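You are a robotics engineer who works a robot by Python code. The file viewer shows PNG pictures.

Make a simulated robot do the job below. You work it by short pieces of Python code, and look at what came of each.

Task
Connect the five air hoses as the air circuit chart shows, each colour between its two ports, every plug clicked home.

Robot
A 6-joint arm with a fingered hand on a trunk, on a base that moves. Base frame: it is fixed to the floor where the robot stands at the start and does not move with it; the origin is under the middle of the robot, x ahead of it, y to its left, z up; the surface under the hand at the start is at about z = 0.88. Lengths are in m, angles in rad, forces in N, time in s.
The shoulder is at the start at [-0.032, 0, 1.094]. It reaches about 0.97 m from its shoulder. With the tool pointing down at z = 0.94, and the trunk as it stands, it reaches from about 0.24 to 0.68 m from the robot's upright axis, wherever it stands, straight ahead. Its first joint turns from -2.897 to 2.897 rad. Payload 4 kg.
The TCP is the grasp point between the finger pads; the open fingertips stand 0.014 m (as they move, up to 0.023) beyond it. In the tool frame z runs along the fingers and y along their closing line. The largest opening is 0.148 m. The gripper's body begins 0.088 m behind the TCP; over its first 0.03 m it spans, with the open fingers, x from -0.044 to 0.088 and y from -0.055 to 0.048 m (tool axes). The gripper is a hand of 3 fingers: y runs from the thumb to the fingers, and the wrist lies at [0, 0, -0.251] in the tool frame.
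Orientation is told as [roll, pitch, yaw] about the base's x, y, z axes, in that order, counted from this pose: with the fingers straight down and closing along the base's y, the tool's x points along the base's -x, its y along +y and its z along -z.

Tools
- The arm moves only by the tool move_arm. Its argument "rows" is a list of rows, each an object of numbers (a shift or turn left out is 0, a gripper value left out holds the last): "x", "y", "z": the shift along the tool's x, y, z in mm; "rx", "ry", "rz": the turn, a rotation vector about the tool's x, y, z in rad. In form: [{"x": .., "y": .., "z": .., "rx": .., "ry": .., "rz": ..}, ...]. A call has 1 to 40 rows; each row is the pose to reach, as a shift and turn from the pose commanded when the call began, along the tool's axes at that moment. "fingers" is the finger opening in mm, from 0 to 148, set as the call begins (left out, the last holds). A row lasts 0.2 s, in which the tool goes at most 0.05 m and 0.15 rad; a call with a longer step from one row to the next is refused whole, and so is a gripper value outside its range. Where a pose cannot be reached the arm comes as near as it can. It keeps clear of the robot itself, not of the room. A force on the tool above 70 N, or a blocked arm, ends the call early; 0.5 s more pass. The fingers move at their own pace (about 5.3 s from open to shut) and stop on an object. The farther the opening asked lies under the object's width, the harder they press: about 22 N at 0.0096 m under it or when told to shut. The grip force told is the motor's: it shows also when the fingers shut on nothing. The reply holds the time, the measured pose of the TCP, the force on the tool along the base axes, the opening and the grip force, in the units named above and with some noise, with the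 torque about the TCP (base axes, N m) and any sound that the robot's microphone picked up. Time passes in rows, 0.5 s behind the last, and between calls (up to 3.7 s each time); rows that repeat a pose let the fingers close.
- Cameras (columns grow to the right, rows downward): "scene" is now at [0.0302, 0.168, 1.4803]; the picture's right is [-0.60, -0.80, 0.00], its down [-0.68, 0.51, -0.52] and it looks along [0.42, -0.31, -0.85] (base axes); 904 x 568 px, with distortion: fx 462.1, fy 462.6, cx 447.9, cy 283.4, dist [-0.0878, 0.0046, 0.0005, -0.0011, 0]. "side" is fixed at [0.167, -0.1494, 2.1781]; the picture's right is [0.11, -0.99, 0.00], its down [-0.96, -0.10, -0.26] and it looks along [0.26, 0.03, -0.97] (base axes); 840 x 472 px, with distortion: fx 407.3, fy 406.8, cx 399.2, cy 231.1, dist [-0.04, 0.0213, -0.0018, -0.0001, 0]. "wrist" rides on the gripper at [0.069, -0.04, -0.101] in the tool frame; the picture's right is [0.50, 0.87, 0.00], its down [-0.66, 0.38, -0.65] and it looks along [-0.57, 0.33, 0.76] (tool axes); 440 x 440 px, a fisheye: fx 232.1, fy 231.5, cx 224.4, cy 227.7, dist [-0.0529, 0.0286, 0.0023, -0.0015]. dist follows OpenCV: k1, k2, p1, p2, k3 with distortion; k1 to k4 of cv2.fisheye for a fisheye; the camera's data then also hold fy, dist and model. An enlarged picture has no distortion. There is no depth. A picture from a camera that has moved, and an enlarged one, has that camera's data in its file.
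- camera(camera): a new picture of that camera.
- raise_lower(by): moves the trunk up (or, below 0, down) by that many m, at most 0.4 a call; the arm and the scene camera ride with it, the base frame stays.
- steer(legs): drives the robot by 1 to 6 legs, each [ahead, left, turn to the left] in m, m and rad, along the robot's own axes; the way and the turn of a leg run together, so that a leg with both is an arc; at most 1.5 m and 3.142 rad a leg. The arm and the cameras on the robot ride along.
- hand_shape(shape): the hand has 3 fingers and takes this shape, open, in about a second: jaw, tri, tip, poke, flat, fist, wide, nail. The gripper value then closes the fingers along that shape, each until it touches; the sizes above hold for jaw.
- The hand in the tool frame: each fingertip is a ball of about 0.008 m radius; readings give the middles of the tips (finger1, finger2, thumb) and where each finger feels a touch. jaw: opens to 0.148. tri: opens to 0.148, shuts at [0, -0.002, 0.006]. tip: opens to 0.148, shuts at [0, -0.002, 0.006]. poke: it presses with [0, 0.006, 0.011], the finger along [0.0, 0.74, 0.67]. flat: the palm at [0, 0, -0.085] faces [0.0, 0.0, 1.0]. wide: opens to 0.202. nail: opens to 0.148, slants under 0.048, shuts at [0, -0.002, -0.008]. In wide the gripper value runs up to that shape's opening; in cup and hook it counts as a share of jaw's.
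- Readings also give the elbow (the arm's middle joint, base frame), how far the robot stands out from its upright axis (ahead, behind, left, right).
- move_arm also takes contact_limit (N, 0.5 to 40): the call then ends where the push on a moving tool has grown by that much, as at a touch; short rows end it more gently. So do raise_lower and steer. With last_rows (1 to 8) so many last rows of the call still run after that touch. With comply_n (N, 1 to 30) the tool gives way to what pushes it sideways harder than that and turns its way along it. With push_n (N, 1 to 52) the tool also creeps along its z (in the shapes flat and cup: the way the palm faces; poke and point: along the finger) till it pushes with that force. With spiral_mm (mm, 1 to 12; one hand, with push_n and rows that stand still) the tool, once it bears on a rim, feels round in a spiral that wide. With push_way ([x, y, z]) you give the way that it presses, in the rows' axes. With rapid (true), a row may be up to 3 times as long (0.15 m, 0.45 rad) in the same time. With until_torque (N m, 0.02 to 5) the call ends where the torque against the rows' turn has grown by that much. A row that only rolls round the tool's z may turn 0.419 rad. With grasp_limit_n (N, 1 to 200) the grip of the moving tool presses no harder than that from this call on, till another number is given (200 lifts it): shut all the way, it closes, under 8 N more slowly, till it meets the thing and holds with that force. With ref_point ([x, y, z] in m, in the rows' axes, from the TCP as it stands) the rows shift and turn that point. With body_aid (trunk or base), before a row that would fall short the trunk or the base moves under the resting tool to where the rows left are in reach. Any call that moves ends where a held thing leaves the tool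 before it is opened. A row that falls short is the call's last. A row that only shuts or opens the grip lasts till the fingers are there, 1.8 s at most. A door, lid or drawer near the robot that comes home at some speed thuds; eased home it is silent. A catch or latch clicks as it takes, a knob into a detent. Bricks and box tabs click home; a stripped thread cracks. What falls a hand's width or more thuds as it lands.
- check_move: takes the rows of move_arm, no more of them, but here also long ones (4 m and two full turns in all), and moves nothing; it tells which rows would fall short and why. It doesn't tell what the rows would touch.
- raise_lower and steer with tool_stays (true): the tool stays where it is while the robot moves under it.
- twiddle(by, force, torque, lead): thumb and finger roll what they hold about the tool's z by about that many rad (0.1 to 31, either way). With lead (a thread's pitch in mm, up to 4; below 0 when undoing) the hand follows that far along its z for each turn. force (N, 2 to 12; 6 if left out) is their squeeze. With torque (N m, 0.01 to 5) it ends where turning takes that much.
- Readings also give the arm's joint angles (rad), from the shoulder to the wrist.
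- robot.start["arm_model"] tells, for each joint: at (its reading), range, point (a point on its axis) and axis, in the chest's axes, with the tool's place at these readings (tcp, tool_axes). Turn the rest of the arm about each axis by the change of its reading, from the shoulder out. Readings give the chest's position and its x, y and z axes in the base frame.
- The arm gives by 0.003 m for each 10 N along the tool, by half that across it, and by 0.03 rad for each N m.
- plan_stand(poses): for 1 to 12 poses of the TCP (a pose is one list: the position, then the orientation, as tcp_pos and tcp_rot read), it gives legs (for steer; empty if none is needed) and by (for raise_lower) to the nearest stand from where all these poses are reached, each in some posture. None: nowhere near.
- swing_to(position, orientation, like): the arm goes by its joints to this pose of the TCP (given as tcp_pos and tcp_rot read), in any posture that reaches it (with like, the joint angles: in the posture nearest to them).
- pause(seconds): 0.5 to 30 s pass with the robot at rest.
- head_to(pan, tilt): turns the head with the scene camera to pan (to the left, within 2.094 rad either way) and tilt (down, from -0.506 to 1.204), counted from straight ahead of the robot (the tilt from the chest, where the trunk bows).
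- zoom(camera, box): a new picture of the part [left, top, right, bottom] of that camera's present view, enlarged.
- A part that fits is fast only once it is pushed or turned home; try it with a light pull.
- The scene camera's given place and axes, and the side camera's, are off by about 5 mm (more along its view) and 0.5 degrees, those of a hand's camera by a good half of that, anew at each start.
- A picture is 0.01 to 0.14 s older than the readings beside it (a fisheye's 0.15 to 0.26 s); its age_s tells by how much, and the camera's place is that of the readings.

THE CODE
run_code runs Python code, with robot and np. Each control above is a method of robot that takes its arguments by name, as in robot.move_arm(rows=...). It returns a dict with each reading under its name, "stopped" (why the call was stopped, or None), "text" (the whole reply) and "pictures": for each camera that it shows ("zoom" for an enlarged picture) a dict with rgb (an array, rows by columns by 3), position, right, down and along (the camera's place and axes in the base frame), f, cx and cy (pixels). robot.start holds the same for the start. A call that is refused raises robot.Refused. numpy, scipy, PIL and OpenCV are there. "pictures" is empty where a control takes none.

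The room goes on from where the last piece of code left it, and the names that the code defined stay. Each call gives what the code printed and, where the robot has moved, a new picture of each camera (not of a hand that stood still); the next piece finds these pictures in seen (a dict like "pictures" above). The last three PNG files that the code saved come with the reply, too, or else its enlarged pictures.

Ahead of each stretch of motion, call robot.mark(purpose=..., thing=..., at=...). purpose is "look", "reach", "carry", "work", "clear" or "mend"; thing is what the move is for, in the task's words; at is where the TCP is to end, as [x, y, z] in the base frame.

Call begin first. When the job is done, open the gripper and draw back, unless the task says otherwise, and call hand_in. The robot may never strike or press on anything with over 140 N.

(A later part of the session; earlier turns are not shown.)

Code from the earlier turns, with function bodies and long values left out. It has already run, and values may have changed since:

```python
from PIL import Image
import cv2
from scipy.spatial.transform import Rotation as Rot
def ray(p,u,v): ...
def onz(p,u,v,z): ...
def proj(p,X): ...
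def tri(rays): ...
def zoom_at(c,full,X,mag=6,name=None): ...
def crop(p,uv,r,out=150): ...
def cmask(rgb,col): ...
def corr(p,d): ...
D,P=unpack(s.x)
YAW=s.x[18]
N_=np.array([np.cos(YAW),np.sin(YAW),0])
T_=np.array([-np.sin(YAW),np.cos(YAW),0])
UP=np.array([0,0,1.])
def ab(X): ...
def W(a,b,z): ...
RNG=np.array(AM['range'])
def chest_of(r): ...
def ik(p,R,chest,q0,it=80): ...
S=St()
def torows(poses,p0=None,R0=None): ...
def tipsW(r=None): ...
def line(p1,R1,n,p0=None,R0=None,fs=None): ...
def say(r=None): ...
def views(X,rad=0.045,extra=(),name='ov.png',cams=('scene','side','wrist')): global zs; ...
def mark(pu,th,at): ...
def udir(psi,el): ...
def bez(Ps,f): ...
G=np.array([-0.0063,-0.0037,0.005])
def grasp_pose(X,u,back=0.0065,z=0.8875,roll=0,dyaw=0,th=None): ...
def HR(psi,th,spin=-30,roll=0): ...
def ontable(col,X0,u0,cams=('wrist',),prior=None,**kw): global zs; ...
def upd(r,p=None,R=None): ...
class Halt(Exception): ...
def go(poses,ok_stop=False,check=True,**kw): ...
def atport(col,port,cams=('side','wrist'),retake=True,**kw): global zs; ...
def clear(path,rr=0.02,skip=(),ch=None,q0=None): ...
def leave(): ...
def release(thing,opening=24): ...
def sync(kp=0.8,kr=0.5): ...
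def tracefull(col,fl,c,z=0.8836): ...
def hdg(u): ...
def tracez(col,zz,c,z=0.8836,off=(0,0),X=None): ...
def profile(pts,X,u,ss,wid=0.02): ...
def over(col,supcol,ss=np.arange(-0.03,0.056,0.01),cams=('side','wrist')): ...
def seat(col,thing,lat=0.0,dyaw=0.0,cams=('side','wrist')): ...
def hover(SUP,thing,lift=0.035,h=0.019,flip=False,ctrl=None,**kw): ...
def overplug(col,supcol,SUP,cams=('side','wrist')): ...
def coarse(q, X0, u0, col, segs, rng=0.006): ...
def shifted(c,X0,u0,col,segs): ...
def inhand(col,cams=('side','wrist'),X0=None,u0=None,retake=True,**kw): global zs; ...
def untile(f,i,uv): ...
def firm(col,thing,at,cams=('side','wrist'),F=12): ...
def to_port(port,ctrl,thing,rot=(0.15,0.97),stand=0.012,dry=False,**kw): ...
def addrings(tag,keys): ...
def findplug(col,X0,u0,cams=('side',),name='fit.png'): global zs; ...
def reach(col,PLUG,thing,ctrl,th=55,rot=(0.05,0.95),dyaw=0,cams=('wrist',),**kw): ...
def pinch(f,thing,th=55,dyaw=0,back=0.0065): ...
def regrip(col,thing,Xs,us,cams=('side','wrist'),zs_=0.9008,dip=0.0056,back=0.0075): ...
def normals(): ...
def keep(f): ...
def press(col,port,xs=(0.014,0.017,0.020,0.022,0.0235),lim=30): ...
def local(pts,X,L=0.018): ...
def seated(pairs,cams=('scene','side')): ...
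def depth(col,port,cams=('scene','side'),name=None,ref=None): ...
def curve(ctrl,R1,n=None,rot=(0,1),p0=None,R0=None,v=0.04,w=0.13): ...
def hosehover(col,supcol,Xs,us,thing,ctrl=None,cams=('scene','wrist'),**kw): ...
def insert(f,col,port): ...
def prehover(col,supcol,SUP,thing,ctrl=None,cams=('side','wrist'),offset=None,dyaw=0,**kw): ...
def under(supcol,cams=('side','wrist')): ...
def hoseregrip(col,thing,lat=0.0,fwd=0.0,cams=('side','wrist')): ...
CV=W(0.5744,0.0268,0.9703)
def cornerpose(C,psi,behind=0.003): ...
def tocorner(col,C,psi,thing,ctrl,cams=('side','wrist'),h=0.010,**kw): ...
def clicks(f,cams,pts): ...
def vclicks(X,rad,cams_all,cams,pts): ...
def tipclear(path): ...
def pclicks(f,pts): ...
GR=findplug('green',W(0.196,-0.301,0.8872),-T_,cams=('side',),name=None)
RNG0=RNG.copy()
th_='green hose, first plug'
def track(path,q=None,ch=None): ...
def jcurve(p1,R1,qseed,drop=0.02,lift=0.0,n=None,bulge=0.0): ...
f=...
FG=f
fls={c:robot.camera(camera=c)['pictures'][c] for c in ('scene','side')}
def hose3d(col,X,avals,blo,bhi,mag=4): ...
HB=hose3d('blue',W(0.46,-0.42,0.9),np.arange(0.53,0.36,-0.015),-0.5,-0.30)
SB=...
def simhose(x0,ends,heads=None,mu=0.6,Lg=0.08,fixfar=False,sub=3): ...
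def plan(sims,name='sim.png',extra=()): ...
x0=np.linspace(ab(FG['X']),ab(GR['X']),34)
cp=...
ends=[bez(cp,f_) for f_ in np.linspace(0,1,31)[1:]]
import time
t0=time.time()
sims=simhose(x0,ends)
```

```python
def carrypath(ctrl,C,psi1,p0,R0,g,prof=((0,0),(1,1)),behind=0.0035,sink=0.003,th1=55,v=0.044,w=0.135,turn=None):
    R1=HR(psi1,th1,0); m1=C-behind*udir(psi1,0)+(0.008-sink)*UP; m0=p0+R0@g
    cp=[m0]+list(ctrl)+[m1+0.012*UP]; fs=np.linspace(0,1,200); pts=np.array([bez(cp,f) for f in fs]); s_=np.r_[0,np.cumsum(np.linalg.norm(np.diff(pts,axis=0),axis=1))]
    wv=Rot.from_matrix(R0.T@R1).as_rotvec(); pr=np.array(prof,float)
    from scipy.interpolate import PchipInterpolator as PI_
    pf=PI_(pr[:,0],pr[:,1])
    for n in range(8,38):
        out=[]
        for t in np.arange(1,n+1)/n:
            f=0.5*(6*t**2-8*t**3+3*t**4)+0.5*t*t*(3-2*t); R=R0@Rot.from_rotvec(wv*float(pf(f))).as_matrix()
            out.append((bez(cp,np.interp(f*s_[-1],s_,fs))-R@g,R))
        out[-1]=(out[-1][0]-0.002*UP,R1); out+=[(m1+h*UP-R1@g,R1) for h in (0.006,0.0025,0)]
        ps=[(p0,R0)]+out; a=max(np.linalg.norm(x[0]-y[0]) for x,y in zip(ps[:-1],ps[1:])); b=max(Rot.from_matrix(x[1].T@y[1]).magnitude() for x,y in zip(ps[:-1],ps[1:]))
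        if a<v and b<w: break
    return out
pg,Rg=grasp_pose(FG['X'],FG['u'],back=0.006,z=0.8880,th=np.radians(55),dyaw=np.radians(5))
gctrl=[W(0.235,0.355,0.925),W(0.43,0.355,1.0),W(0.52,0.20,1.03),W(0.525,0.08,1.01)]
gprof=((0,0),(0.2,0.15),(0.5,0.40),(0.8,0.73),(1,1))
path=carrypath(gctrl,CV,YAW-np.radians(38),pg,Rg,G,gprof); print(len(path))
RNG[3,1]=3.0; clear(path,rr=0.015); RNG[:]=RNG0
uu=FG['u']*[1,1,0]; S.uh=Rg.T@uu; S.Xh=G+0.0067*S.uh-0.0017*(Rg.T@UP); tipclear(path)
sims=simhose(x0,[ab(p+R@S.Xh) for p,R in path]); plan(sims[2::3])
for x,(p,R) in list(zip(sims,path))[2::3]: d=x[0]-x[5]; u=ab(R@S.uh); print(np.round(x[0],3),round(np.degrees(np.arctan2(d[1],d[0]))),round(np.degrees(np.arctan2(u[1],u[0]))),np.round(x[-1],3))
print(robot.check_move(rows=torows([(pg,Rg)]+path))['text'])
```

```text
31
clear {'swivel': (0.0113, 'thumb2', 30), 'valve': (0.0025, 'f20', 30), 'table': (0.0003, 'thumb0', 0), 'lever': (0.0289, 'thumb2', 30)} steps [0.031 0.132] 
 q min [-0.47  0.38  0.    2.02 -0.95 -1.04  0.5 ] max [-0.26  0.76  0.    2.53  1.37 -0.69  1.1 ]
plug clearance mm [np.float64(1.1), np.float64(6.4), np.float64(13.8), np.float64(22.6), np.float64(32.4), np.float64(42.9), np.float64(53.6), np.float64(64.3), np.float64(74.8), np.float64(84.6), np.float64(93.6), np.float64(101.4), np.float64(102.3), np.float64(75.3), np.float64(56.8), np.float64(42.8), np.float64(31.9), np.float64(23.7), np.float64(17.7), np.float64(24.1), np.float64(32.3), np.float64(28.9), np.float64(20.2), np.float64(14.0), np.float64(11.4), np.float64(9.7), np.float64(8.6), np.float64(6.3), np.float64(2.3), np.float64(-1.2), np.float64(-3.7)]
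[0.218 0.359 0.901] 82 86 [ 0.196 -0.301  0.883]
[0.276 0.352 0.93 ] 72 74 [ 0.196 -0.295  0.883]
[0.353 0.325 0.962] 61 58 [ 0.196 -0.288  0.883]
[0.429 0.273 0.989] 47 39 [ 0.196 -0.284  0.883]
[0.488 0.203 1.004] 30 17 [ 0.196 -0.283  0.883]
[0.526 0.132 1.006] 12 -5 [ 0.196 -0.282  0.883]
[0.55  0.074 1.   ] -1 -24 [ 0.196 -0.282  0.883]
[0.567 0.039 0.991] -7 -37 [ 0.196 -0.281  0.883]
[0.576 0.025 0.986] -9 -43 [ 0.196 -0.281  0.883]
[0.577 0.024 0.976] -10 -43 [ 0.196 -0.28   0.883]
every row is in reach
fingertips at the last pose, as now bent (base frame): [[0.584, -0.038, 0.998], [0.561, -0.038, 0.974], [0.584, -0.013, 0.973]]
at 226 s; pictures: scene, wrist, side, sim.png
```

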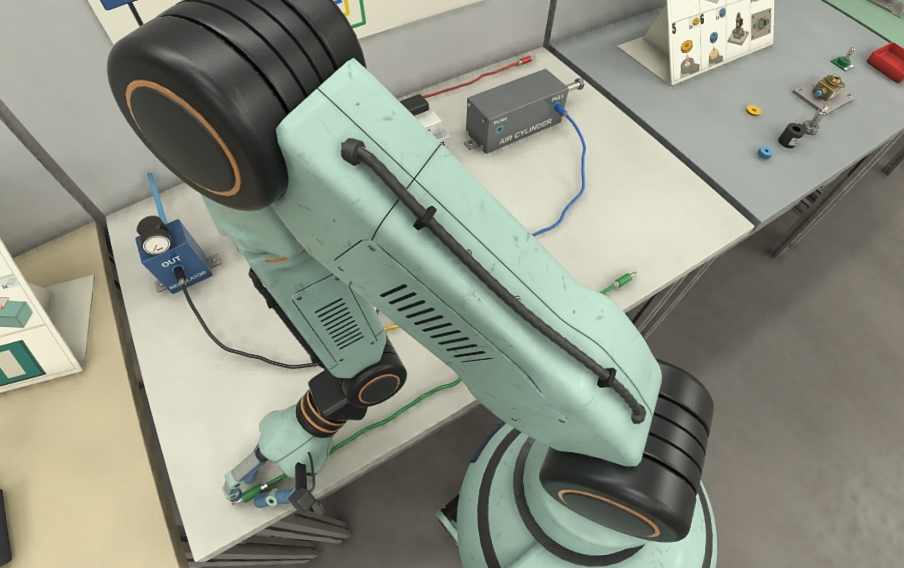

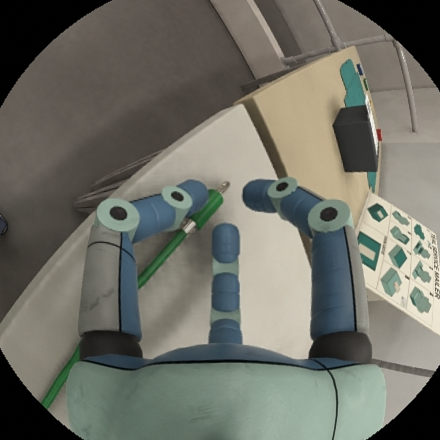

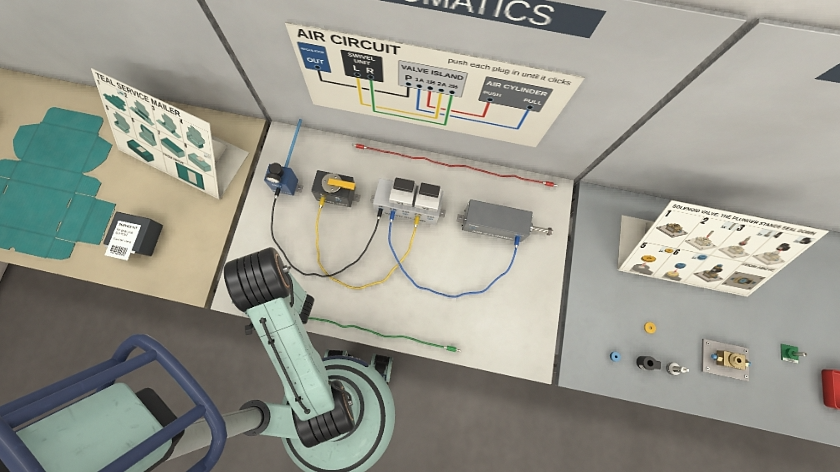

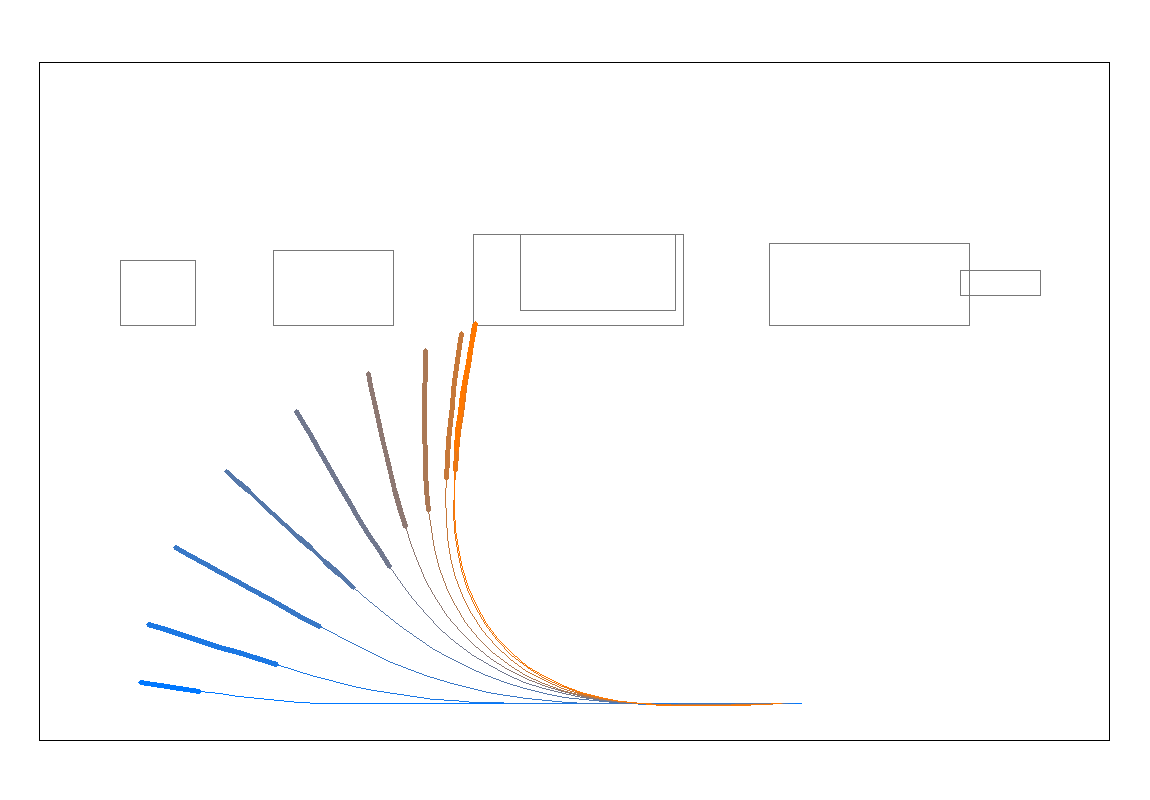

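```python
def gnow():
    ft=np.array(S.r['fingertips']); return (ft[1]+ft[2])/2
pinch(FG,th_,55,np.radians(5),back=0.006); normals()
gprof=((0,0),(0.2,0.15),(0.5,0.38),(0.8,0.71),(1,1))
path=carrypath(gctrl,CV,YAW-np.radians(34),S.p,S.R,gnow(),gprof,behind=0.004,sink=0.002)
mark('carry',th_,path[-1][0]); r=go(path); say(); normals()
views(CV+0.007*UP,rad=0.04,extra=[CV])
```

```text
down [-1.5, 0.6, 4.3] [[0.1948, 0.3686, 0.9133], [0.2131, 0.3533, 0.8898], [0.1804, 0.3497, 0.8901]]
t: 227.9
tcp_pos: [0.2298, 0.3319, 0.8975]
tcp_rot: [0.619, 0.787, -0.796]
contact_force: [-0.2, -0.8, 0.4]
mean force: [-0.4, -0.4, 2.75]
wrist_torque: [-0.01, 0.03, -0.03]
width: 0.0169
gripper_force: 3.5
fingertips: [[0.0114, 0.0057, 0.0039], [-0.0131, 0.0084, 0.0055], [0.0001, -0.0156, 0.0048]]
touch: [-, [-0.0114, 0.0013, 0.0071], [-0.0045, -0.0113, 0.0077]]
joint angles: [-0.475, 0.756, 0.0, 2.519, -0.955, -1.033, 0.817]
tips ab [[0.1942, 0.3634, 0.9057], [0.2096, 0.3546, 0.8885], [0.1824, 0.3513, 0.8884]]
contact elevations [None, -21, -27] AB dist 0.0274 C r 0.0127
t: 234.1
tcp_pos: [0.5727, -0.0258, 0.987]
tcp_rot: [0.616, 0.787, -3.043]
contact_force: [0.8, 0.4, 3.8]
wrist_torque: [0.0, -0.02, 0.0]
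width: 0.0149
gripper_force: 3.4
fingertips: [[0.0096, 0.0051, 0.004], [-0.012, 0.0084, 0.0066], [-0.0002, -0.0139, 0.0059]]
touch: [[0.0079, 0.0048, 0.0129], [-0.0103, 0.0017, 0.0068], [-0.0038, -0.0092, 0.0063]]
joint angles: [-0.239, 0.592, 0.0, 2.059, 1.244, -0.775, 0.555]
tips ab [[0.5806, 0.026, 0.9936], [0.5666, 0.0189, 0.9781], [0.5797, 0.0405, 0.9778]]
contact elevations [-45, -14, -8] AB dist 0.0252 C r 0.0109
at 234 s; pictures: scene, wrist, side, ov.png
```

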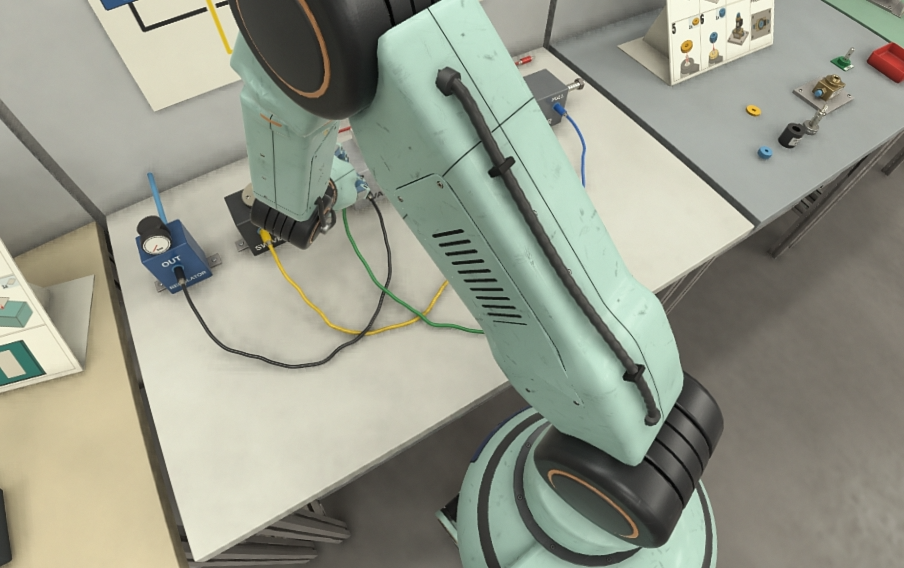

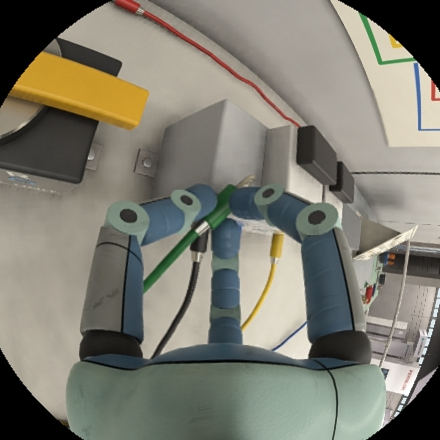

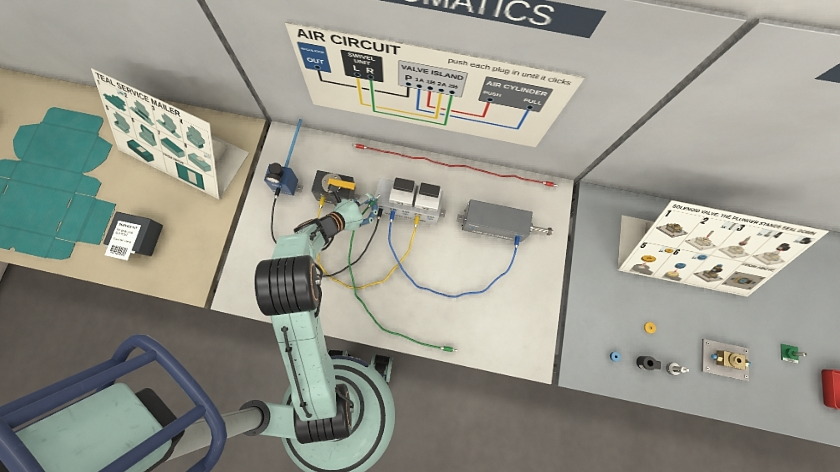

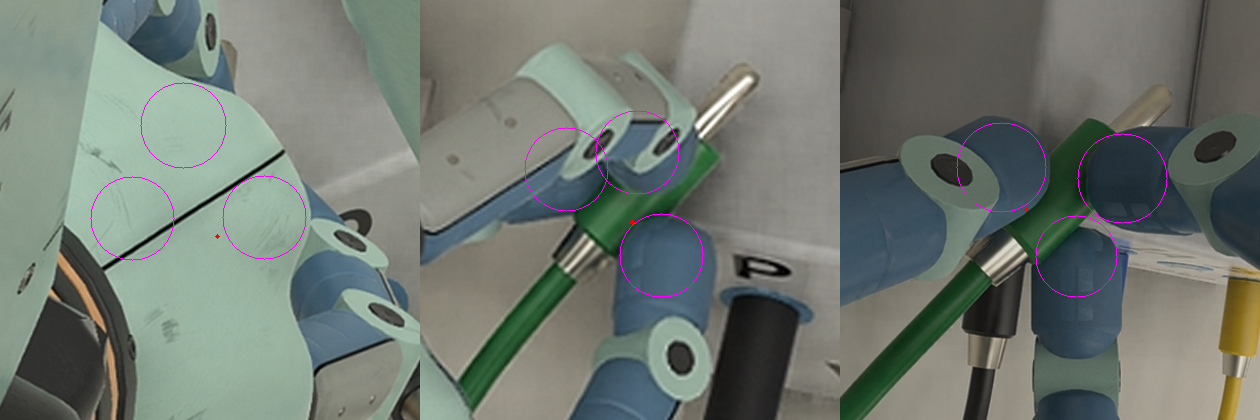

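```python
def rel(f):
    u=f['u']; lf=np.cross(UP,u); lf/=np.linalg.norm(lf); up=np.cross(u,lf)
    for nm,t in zip(('C','A','B','apex'),tipsW()+[CV]): d=t-f['X']; print(' ',nm,'along/left/up mm',np.round(np.array([d@u,d@lf,d@up])*1e3,1))
f=inhand('green',('side','wrist'),X0=W(0.579,0.025,0.979),u0=udir(YAW-np.radians(36),0.3),marks=[CV]); rel(f); print(ab(S.p))
```

```text
plug [0.5781 0.0256 0.9783] u [ 0.7917 -0.5391  0.2874] tip [0.6019 0.0094 0.9869] ahead of pinch 6.2 above -1.5 off [ 0.001  -0.0016  0.      0.    ] [21, 21] | hand [-0.003  -0.0002  0.0113] [0.6768 0.4012 0.6172]
  C along/left/up mm [ 6.2  1.7 14.1]
  A along/left/up mm [ -5.5 -12.    1.5]
  B along/left/up mm [-6.9 13.2  1.6]
  apex along/left/up mm [-5.8 -1.1 -6.6]
[0.5712 0.0291 0.9853]
at 234 s; pictures: fit.png
```

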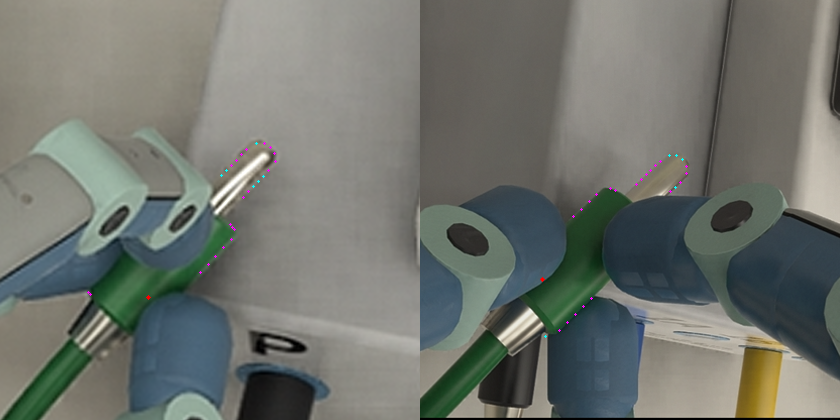

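```python
def dip(col,thing,C,psi,z=0.9806,back=0.0005,cams=('side','wrist')):
    p3=S.p-back*udir(psi,0); p3[2]=z
    mark('work',thing,p3)
    r=go(line(p3,S.R,3,fs=[0.6,0.9,1]),fingers=18,ok_stop=True); say(); normals()
    t=tipsW(); m=(t[1]+t[2])/2; X0=m+0.007*udir(psi+0.15,0); X0[2]=C[2]+0.007
    f=inhand(col,cams,X0=X0,u0=udir(psi+0.15,0.03),marks=[C]); rel(f); return f
f=dip('green',th_,CV,YAW-np.radians(34))
```

```text
t: 235.2
tcp_pos: [0.5718, -0.0262, 0.9819]
tcp_rot: [0.617, 0.785, -3.043]
contact_force: [-0.4, 0.0, 1.3]
wrist_torque: [-0.04, -0.04, -0.01]
width: 0.0186
gripper_force: 0.0
fingertips: [[0.0134, 0.0066, 0.0044], [-0.0132, 0.0088, 0.0043], [-0.0002, -0.0157, 0.006]]
touch: [[0.0094, 0.0049, 0.0105], -, -]
joint angles: [-0.239, 0.606, 0.0, 2.058, 1.232, -0.78, 0.572]
tips ab [[0.5823, 0.0246, 0.9915], [0.5632, 0.019, 0.9737], [0.5793, 0.0416, 0.9719]]
contact elevations [-70, None, None] AB dist 0.0278 C r 0.0149
plug [0.5797 0.0258 0.9781] u [ 0.8936 -0.4481  0.0256] tip [0.6066 0.0123 0.9789] ahead of pinch 9.7 above 5.1 off [ 0.001  -0.0004  0.0001 -0.    ] [26, 30] | hand [0.0023 0.0006 0.0098] [0.5756 0.1897 0.7954]
  C along/left/up mm [ 3.2  0.1 13.3]
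  A along/left/up mm [-11.8 -13.5  -4.1]
  B along/left/up mm [-7.6 13.9 -6.1]
  apex along/left/up mm [-5.4 -1.5 -7.7]
at 235 s; pictures: scene, wrist, side, fit.png
```

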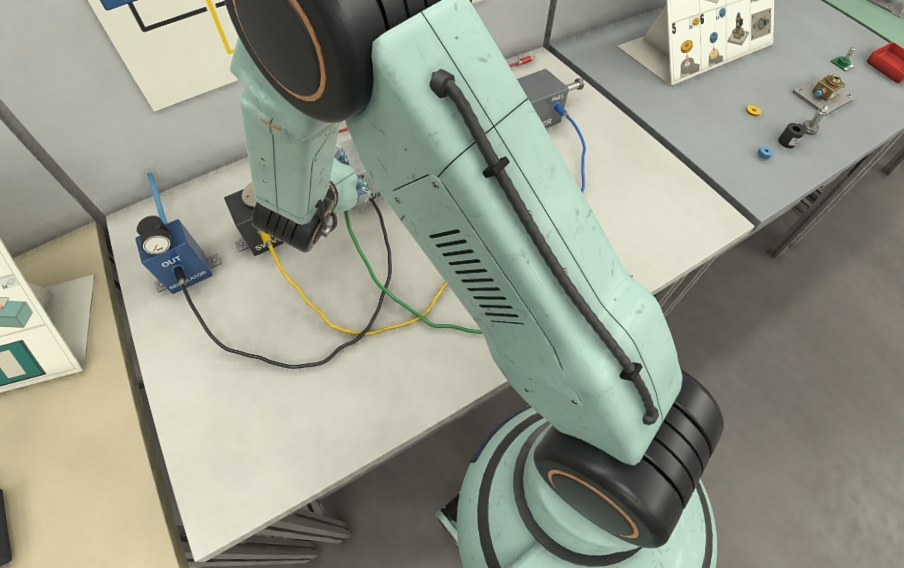

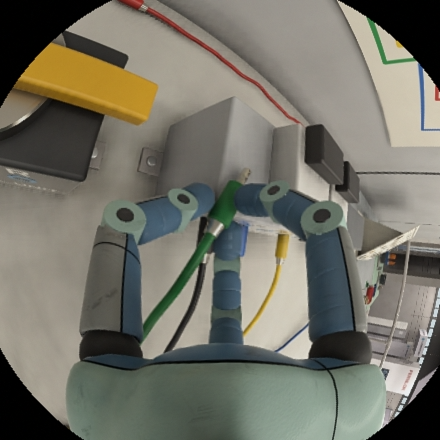

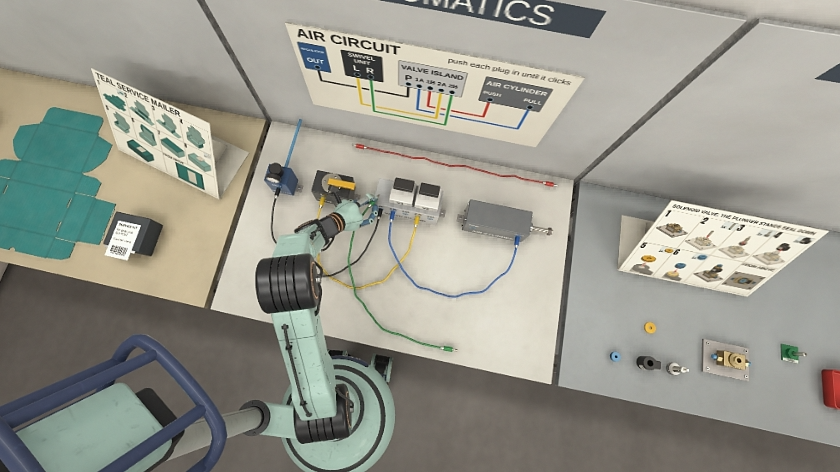

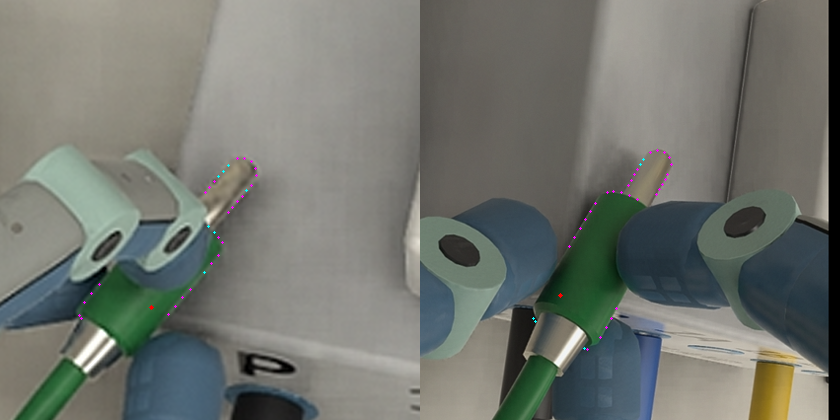

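```python
def shut():
    r=go([(S.p-0.001*UP,S.R)]*4,fingers=0,grasp_limit_n=12,check=False); say(); normals()
    ft=np.array(r['fingertips'])
    if not (np.linalg.norm(ft[0,:2])>0.009 and r['gripper_force']>8 and np.linalg.norm(ft[1]-ft[2])<0.0252): raise Halt('grip doubtful')
    S.Xh=np.array([-0.0003,0.0010,0.0105]); S.uh=np.array([0.43,0.16,0.888]); S.uh/=np.linalg.norm(S.uh)
shut()
ctrl=[S.p+0.03*UP-0.02*N_+0.01*T_,W(0.50,0.09,0.98)]
path=to_port('R',ctrl,th_,rot=(0.1,0.95),stand=0.014,dry=True)
if tipclear(path[1:])>3:
    to_port('R',ctrl,th_,rot=(0.1,0.95),stand=0.014); normals()
    inhand('green',name=None); f=atport('green','R',cams=('side','wrist'))
```

```text
t: 236.6
tcp_pos: [0.5721, -0.0262, 0.982]
tcp_rot: [0.617, 0.789, -3.041]
contact_force: [1.1, -1.0, 1.9]
mean force: [0.48, -0.28, 2.03]
wrist_torque: [-0.05, -0.09, 0.02]
width: 0.0165
gripper_force: 11.8
fingertips: [[0.012, 0.0071, 0.004], [-0.0104, 0.0082, 0.0033], [-0.0003, -0.0118, 0.0049]]
touch: [[0.0097, 0.0053, 0.0106], [-0.0074, 0.0033, 0.0024], [-0.001, -0.0072, 0.0034]]
joint angles: [-0.239, 0.607, 0.0, 2.058, 1.229, -0.782, 0.576]
tips ab [[0.5812, 0.0242, 0.9911], [0.565, 0.0204, 0.9761], [0.5779, 0.0387, 0.9742]]
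contact elevations [-59, 6, 27] AB dist 0.0225 C r 0.0139
clear {'swivel': (0.0178, 'thumb2', 0), 'valve': (0.0051, 'f20', 0)} steps [0.025 0.084] 
 q min [-0.43  0.56  0.    2.07  0.57 -1.09  0.58] max [-0.25  0.73  0.    2.32  1.24 -0.79  1.  ]
plug clearance mm [np.float64(5.3), np.float64(10.4), np.float64(30.2), np.float64(34.4), np.float64(30.1), np.float64(31.5), np.float64(27.3), np.float64(19.2), np.float64(13.4), np.float64(11.0), np.float64(10.7)]
clear {'swivel': (0.0178, 'thumb2', 0), 'valve': (0.0051, 'f20', 0)} steps [0.025 0.084] 
 q min [-0.43  0.56  0.    2.07  0.57 -1.09  0.58] max [-0.25  0.73  0.    2.32  1.24 -0.79  1.  ]
t: 239.2
tcp_pos: [0.5345, 0.0922, 0.9397]
tcp_rot: [0.766, 0.881, -2.418]
contact_force: [0.1, -0.1, -0.5]
wrist_torque: [0.0, -0.04, -0.04]
width: 0.0157
gripper_force: 12.0
fingertips: [[0.0115, 0.0065, 0.004], [-0.0111, 0.007, 0.0044], [-0.001, -0.0129, 0.0046]]
touch: [[0.0069, 0.0037, 0.0081], [-0.0068, 0.0041, 0.0039], [-0.0008, -0.0062, 0.0042]]
joint angles: [-0.374, 0.719, 0.0, 2.297, 0.572, -1.066, 0.991]
tips ab [[0.5323, 0.144, 0.9496], [0.523, 0.133, 0.9322], [0.5243, 0.1553, 0.9311]]
sync mm [1.8 1.2 0.3] [ 0.005 -0.003  0.   ]
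contact elevations [-80, 26, 29] AB dist 0.0223 C r 0.0132
plug [0.5316 0.1435 0.9361] u [ 0.9995  0.0195 -0.024 ] tip [0.5617 0.1441 0.9354] ahead of pinch 7.9 above 4.7 off [ 0.0002 -0.0008  0.0001  0.    ] [26, 26] | hand [0.0006 0.0009 0.0096] [0.4232 0.1367 0.8957]
side ring offset mm [-0.18 -0.39  0.13] 51
wrist ring offset mm [-0.97  0.48 -0.07] 56
tip-port mm [-12.1   1.8   1.2] u [ 0.9995  0.0118 -0.0284] sd [0.0001 0.0002 0.0002 0.0067 0.0083] [26, 27] off [ 0.  0.  0. -0.]
at 239 s; pictures: scene, wrist, side, fit.png
```

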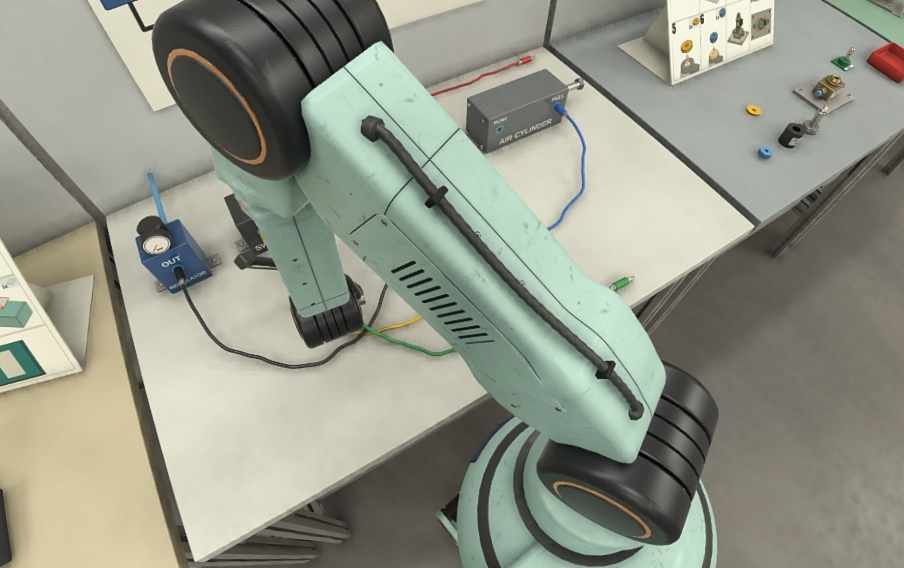

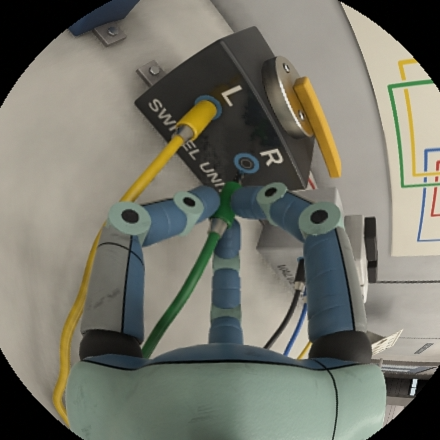

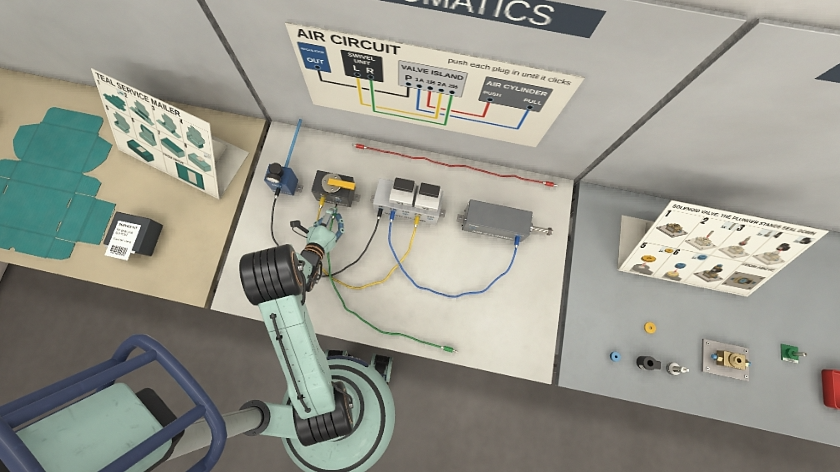

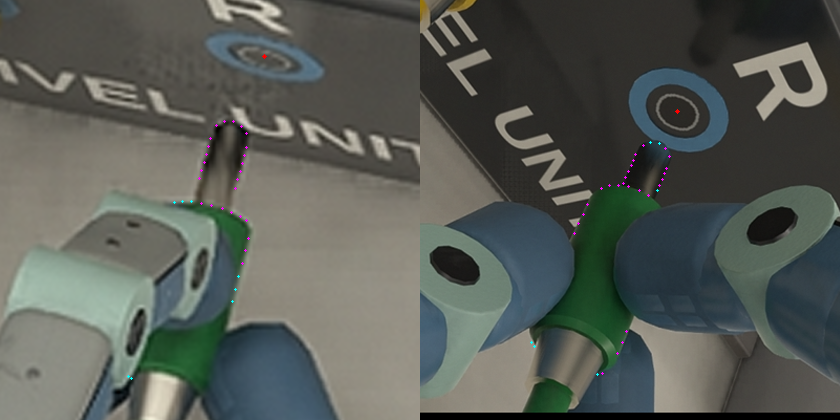

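```python
keep(f); insert(f,'green','R')
GR=findplug('green',W(0.196,-0.29,0.8872),-T_,cams=('side',),name='fit0.png')
```

```text
hand [0.0012 0.0016 0.0098] [0.4162 0.1415 0.8982]
entered [-3.9, -1.4, 1.3] None depth 0.0043276867058627405
t: 242.7
tcp_pos: [0.5643, 0.0881, 0.9399]
tcp_rot: [0.799, 0.898, -2.403]
contact_force: [-18.3, 2.4, -0.3]
wrist_torque: [0.07, 0.0, 0.19]
width: 0.0155
gripper_force: 21.9
fingertips: [[0.0105, 0.0065, 0.0032], [-0.011, 0.0072, 0.0037], [0.0002, -0.0125, 0.006]]
touch: [[0.0069, 0.004, 0.01], [-0.0072, 0.0039, 0.0031], [-0.0013, -0.0064, 0.0047]]
joint angles: [-0.34, 0.756, 0.0, 2.208, 0.559, -1.045, 0.969]
heard: snap
tips ab [[0.561, 0.1424, 0.9496], [0.5526, 0.1318, 0.9329], [0.5565, 0.1542, 0.9319]]
depth 0.01837826760291679
pull [ 6.4478 -0.1627 -0.7   ] depth 0.016158829365407128 None
on table [ 0.193  -0.2926  0.8872] [-0.0346 -0.9994  0.0066] [0.0001 0.0001] [51]
at 244 s; pictures: scene, wrist, side, fit0.png
```

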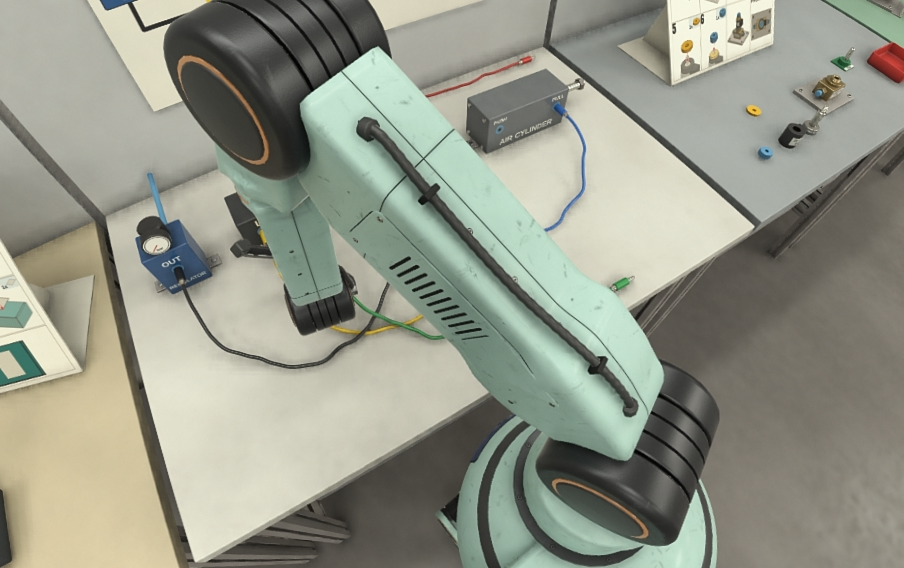

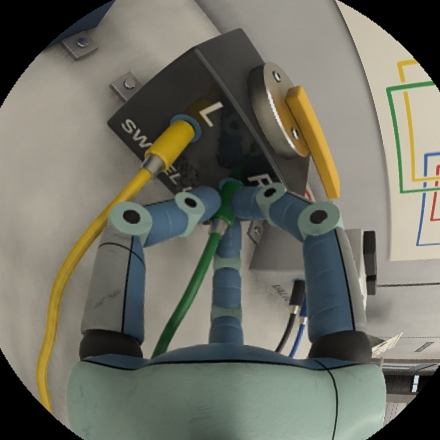

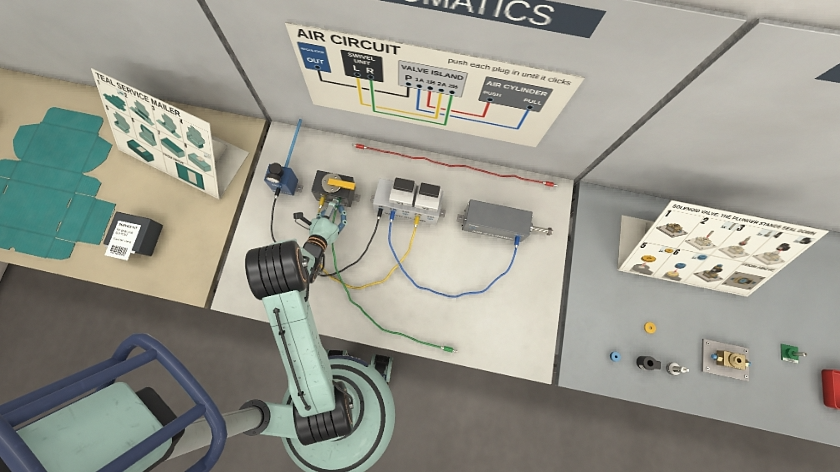

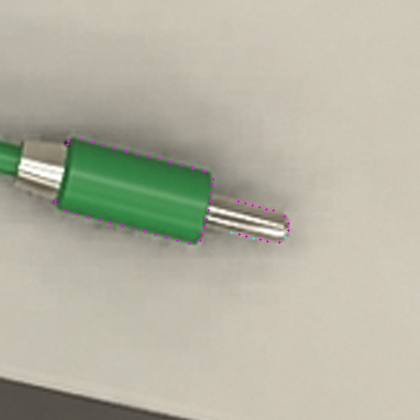

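```python
ch=chest_of(S.r); RNG[3,1]=3.0
for th in (55,52,58):
  for dy in (0,-5,-8,-10,-12):
    o=[]
    for h in (0,0.012,0.03):
        pg,Rg=grasp_pose(GR['X'],GR['u'],back=0.006,z=0.8880+h,th=np.radians(th),dyaw=np.radians(dy))
        q,e=ik(pg,Rg,ch,[0.5,0.5,0,2.5,1.0,-1.0,0.9]); o.append(round(float(q[3]),3))
    print(th,dy,o,np.round(q,2))
RNG[:]=RNG0
```

```text
55 0 [2.633, 2.649, 2.671] [ 0.46  0.67  0.    2.67  1.07 -1.04  1.36]
55 -5 [2.587, 2.603, 2.624] [ 0.44  0.66  0.    2.62  1.2  -0.99  1.31]
55 -8 [2.559, 2.574, 2.595] [ 0.43  0.66  0.    2.59  1.28 -0.97  1.27]
55 -10 [2.54, 2.555, 2.575] [ 0.43  0.66  0.    2.57  1.33 -0.96  1.25]
55 -12 [2.52, 2.535, 2.554] [ 0.43  0.65  0.    2.55  1.38 -0.95  1.22]
52 0 [2.64, 2.655, 2.675] [ 0.5   0.63  0.    2.67  1.04 -0.97  1.33]
52 -5 [2.596, 2.61, 2.629] [ 0.47  0.62  0.    2.63  1.18 -0.93  1.28]
52 -8 [2.568, 2.582, 2.601] [ 0.47  0.62  0.    2.6   1.26 -0.91  1.24]
52 -10 [2.55, 2.563, 2.581] [ 0.46  0.62  0.    2.58  1.31 -0.9   1.22]
52 -12 [2.531, 2.544, 2.562] [ 0.46  0.62  0.    2.56  1.37 -0.89  1.19]
58 0 [2.623, 2.641, 2.665] [ 0.43  0.72  0.    2.66  1.1  -1.1   1.4 ]
58 -5 [2.576, 2.593, 2.616] [ 0.41  0.7   0.    2.62  1.23 -1.05  1.34]
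58 -8 [2.547, 2.564, 2.586] [ 0.4   0.7   0.    2.59  1.3  -1.02  1.3 ]
58 -10 [2.528, 2.544, 2.565] [ 0.4   0.7   0.    2.57  1.35 -1.01  1.28]
58 -12 [2.507, 2.523, 2.545] [ 0.4   0.69  0.    2.54  1.41 -1.    1.25]
at 244 s; pictures: none, as the robot has not moved
```

```python
r=release(th_); sync()
th_='green hose, second plug'; DY=np.radians(-11)
pg,Rg=grasp_pose(GR['X'],GR['u'],back=0.007,z=0.8880,th=np.radians(56),dyaw=DY)
path=jcurve(pg+0.012*UP,Rg,[0.43,0.65,0,2.5,1.3,-0.95,1.2],drop=0.014,bulge=0.03); print(len(path)); b_=clear(path)
print(np.round([ab(p) for p,R in path[::2]],3))
if min(v[0] for k,v in b_.items() if k!='table')>0.008:
    mark('reach',th_,pg); r=go(path); say(); sync()
    FG=ontable('green',GR['X'],GR['u'],('wrist',))
```

```text
sync mm [-2.3  1.   1.7] [ 0.001 -0.004  0.001]
24
clear {'swivel': (0.0184, 'f10', 0), 'table': (0.0082, 'thumb0', 23)} steps [0.041 0.119] 
 q min [-0.37  0.56  0.    2.29  0.61 -1.03  0.94] max [ 0.4   0.73  0.    2.55  1.36 -0.96  1.3 ]
[[ 0.534  0.14   0.973]
 [ 0.531  0.11   0.972]
 [ 0.523  0.058  0.97 ]
 [ 0.503 -0.009  0.967]
 [ 0.469 -0.081  0.964]
 [ 0.421 -0.148  0.958]
 [ 0.364 -0.204  0.949]
 [ 0.305 -0.244  0.94 ]
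 [ 0.252 -0.268  0.932]
 [ 0.214 -0.281  0.923]
 [ 0.194 -0.285  0.915]
 [ 0.193 -0.286  0.91 ]]
t: 250.4
tcp_pos: [0.166, -0.3044, 0.9077]
tcp_rot: [0.628, 0.8, 2.047]
contact_force: [-0.2, 0.5, -0.5]
wrist_torque: [0.01, -0.01, 0.0]
width: 0.0232
gripper_force: 0.0
fingertips: [[0.0173, 0.0097, 0.0064], [-0.0172, 0.0105, 0.0066], [-0.0003, -0.0196, 0.0059]]
joint angles: [0.408, 0.735, 0.0, 2.543, 1.333, -0.976, 1.307]
tips ab [[0.1919, -0.3026, 0.9205], [0.1781, -0.2827, 0.8959], [0.212, -0.2894, 0.8961]]
sync mm [ 2.1 -1.  -1.2] [ 0.01  -0.    -0.001]
on table [ 0.1915 -0.2926  0.8872] [-0.011  -0.9999  0.0011] [ 0. -0.] [37]
at 250 s; pictures: scene, wrist, side, fit.png
```

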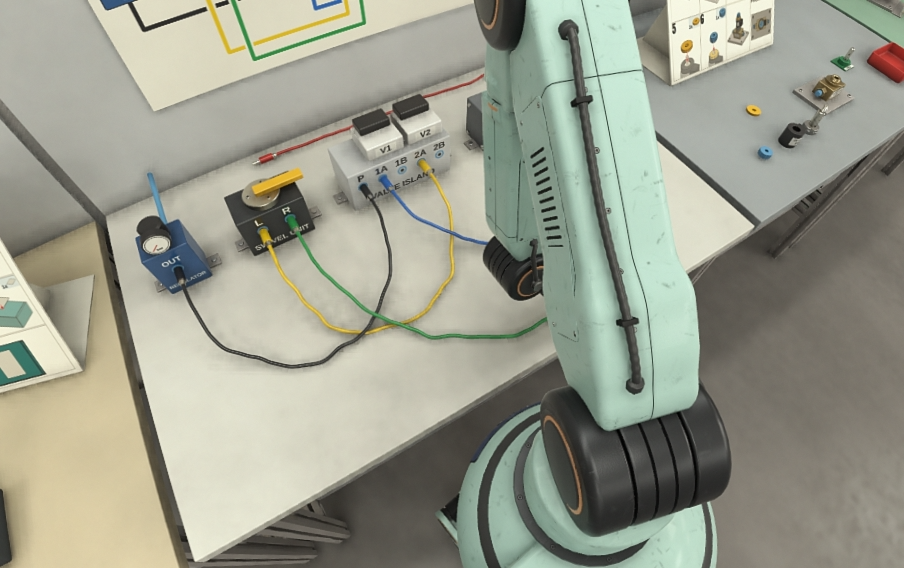

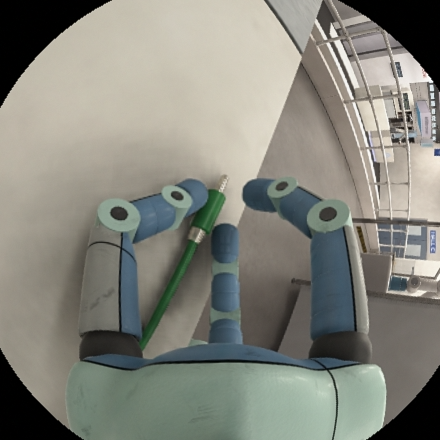

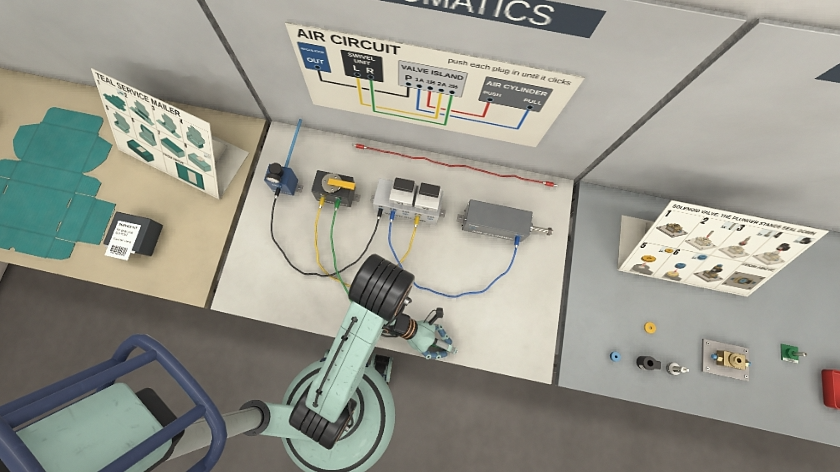

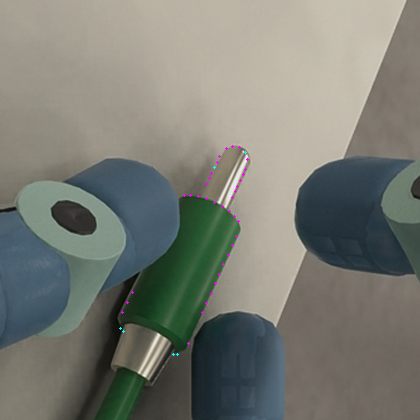

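```python
fl2={c:robot.camera(camera=c)['pictures'][c] for c in ('scene','side')}
print(np.array(fl2['scene']['position'])-fls['scene']['position'])
qs={c:corr(zoom_at(c,fls[c],W(0.46,-0.42,0.9),4),D[c]) for c in fls}
X,e=tri([ray(qs['scene'],76,144),ray(qs['side'],258,35)]); print(ab(X),e)
X,e=tri([ray(qs['scene'],117,189),ray(qs['side'],283.5,67.5)]); print('port',ab(X),e,ab(P['PUSH']))
CC=W(0.5744,-0.269,0.9703)
z=zoom_at('side',fl2['side'],CC,6); q=corr(z,D['side']); tl=[]
t,M=crop(z,proj(q,CC),0.04*q['f']/((CC-q['position'])@q['along']),500); uv=M@np.r_[proj(q,CC),1]; cv2.circle(t,(int(round(uv[0])),int(round(uv[1]))),2,(255,0,0),-1); tl.append(t)
z=zoom_at('side',fl2['side'],CV,6); q=corr(z,D['side'])
t,M=crop(z,proj(q,CV),0.04*q['f']/((CV-q['position'])@q['along']),500); uv=M@np.r_[proj(q,CV),1]; cv2.circle(t,(int(round(uv[0])),int(round(uv[1]))),2,(255,0,0),-1); tl.append(t)
Image.fromarray(np.hstack(tl)).save('corners.png')
def resample(pts,n=34):
    from scipy.interpolate import CubicSpline
    pts=np.array(pts,float); s=np.r_[0,np.cumsum(np.linalg.norm(np.diff(pts,axis=0),axis=1))]; y=CubicSpline(s,pts)(np.linspace(0,s[-1],400)); s=np.r_[0,np.cumsum(np.linalg.norm(np.diff(y,axis=0),axis=1))]
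    print('length',s[-1]); return np.array([np.interp(np.linspace(0,s[-1],n),s,y[:,k]) for k in range(3)]).T
q=corr(fl2['scene'],D['scene'])
x0=resample([[0.1915,-0.2926,0.8835],[0.195,-0.2,0.8835]]+[ab(onz(q,u,v,z_)) for u,v,z_ in ((545,320,0.8835),(490,337,0.8835),(430,335,0.885),(380,317,0.892),(335,283,0.905),(305,250,0.928))]+[[0.5407,0.142,0.9348],[0.5607,0.142,0.9348]])
DY=np.radians(-11.5); pg,Rg=grasp_pose(FG['X'],FG['u'],back=0.006,z=0.8880,th=np.radians(56),dyaw=DY)
gctrl=[W(0.25,-0.30,0.92),W(0.36,-0.31,0.98),W(0.50,-0.27,1.01),W(0.55,-0.255,1.0)]
gprof=((0,0),(0.2,0.15),(0.5,0.48),(0.8,0.82),(1,1))
path=carrypath(gctrl,CC,YAW-np.radians(45),pg,Rg,G,gprof); print(len(path))
RNG[3,1]=3.0; clear(path,rr=0.015); RNG[:]=RNG0
uu=FG['u']*[1,1,0]; S.uh=Rg.T@uu; S.Xh=G+0.0067*S.uh-0.0017*(Rg.T@UP)
sims=simhose(x0,[ab(p+R@S.Xh) for p,R in path],fixfar=True); plan(sims[1::2])
for x,(p,R) in list(zip(sims,path))[1::2]: d=x[0]-x[5]; u=ab(R@S.uh); print(np.round(x[0],3),round(np.degrees(np.arctan2(d[1],d[0]))),round(np.degrees(np.arctan2(u[1],u[0]))))
```

```text
[-0.0001  0.      0.    ]
[ 0.5833 -0.2706  0.9684] [0.003056904301993484, 0.003056904301993541]
port [ 0.5744 -0.2969  0.9344] [2.265671395485219e-05, 2.2656713955083463e-05] [ 0.5744 -0.2966  0.9348]
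length 0.6629834106494421
18
clear {'valve': (0.0176, 'thumb2', 17), 'V12': (0.0268, 'thumb2', 17), 'cyl': (0.0033, 'thumb0', 17), 'table': (0.0018, 'thumb0', 0)} steps [0.043 0.122] 
 q min [ 0.35  0.5   0.    2.    0.78 -0.99  0.66] max [ 0.41  0.76  0.    2.53  1.32 -0.57  1.32]
[ 0.216 -0.298  0.899] -86 -88
[ 0.276 -0.303  0.928] -77 -80
[ 0.355 -0.299  0.959] -66 -67
[ 0.436 -0.288  0.982] -56 -54
[ 0.504 -0.276  0.994] -48 -43
[ 0.552 -0.268  0.993] -42 -37
[ 0.575 -0.269  0.987] -41 -34
[ 0.577 -0.27   0.979] -40 -33
[ 0.577 -0.27   0.973] -39 -33
at 250 s; pictures: corners.png, sim.png
```

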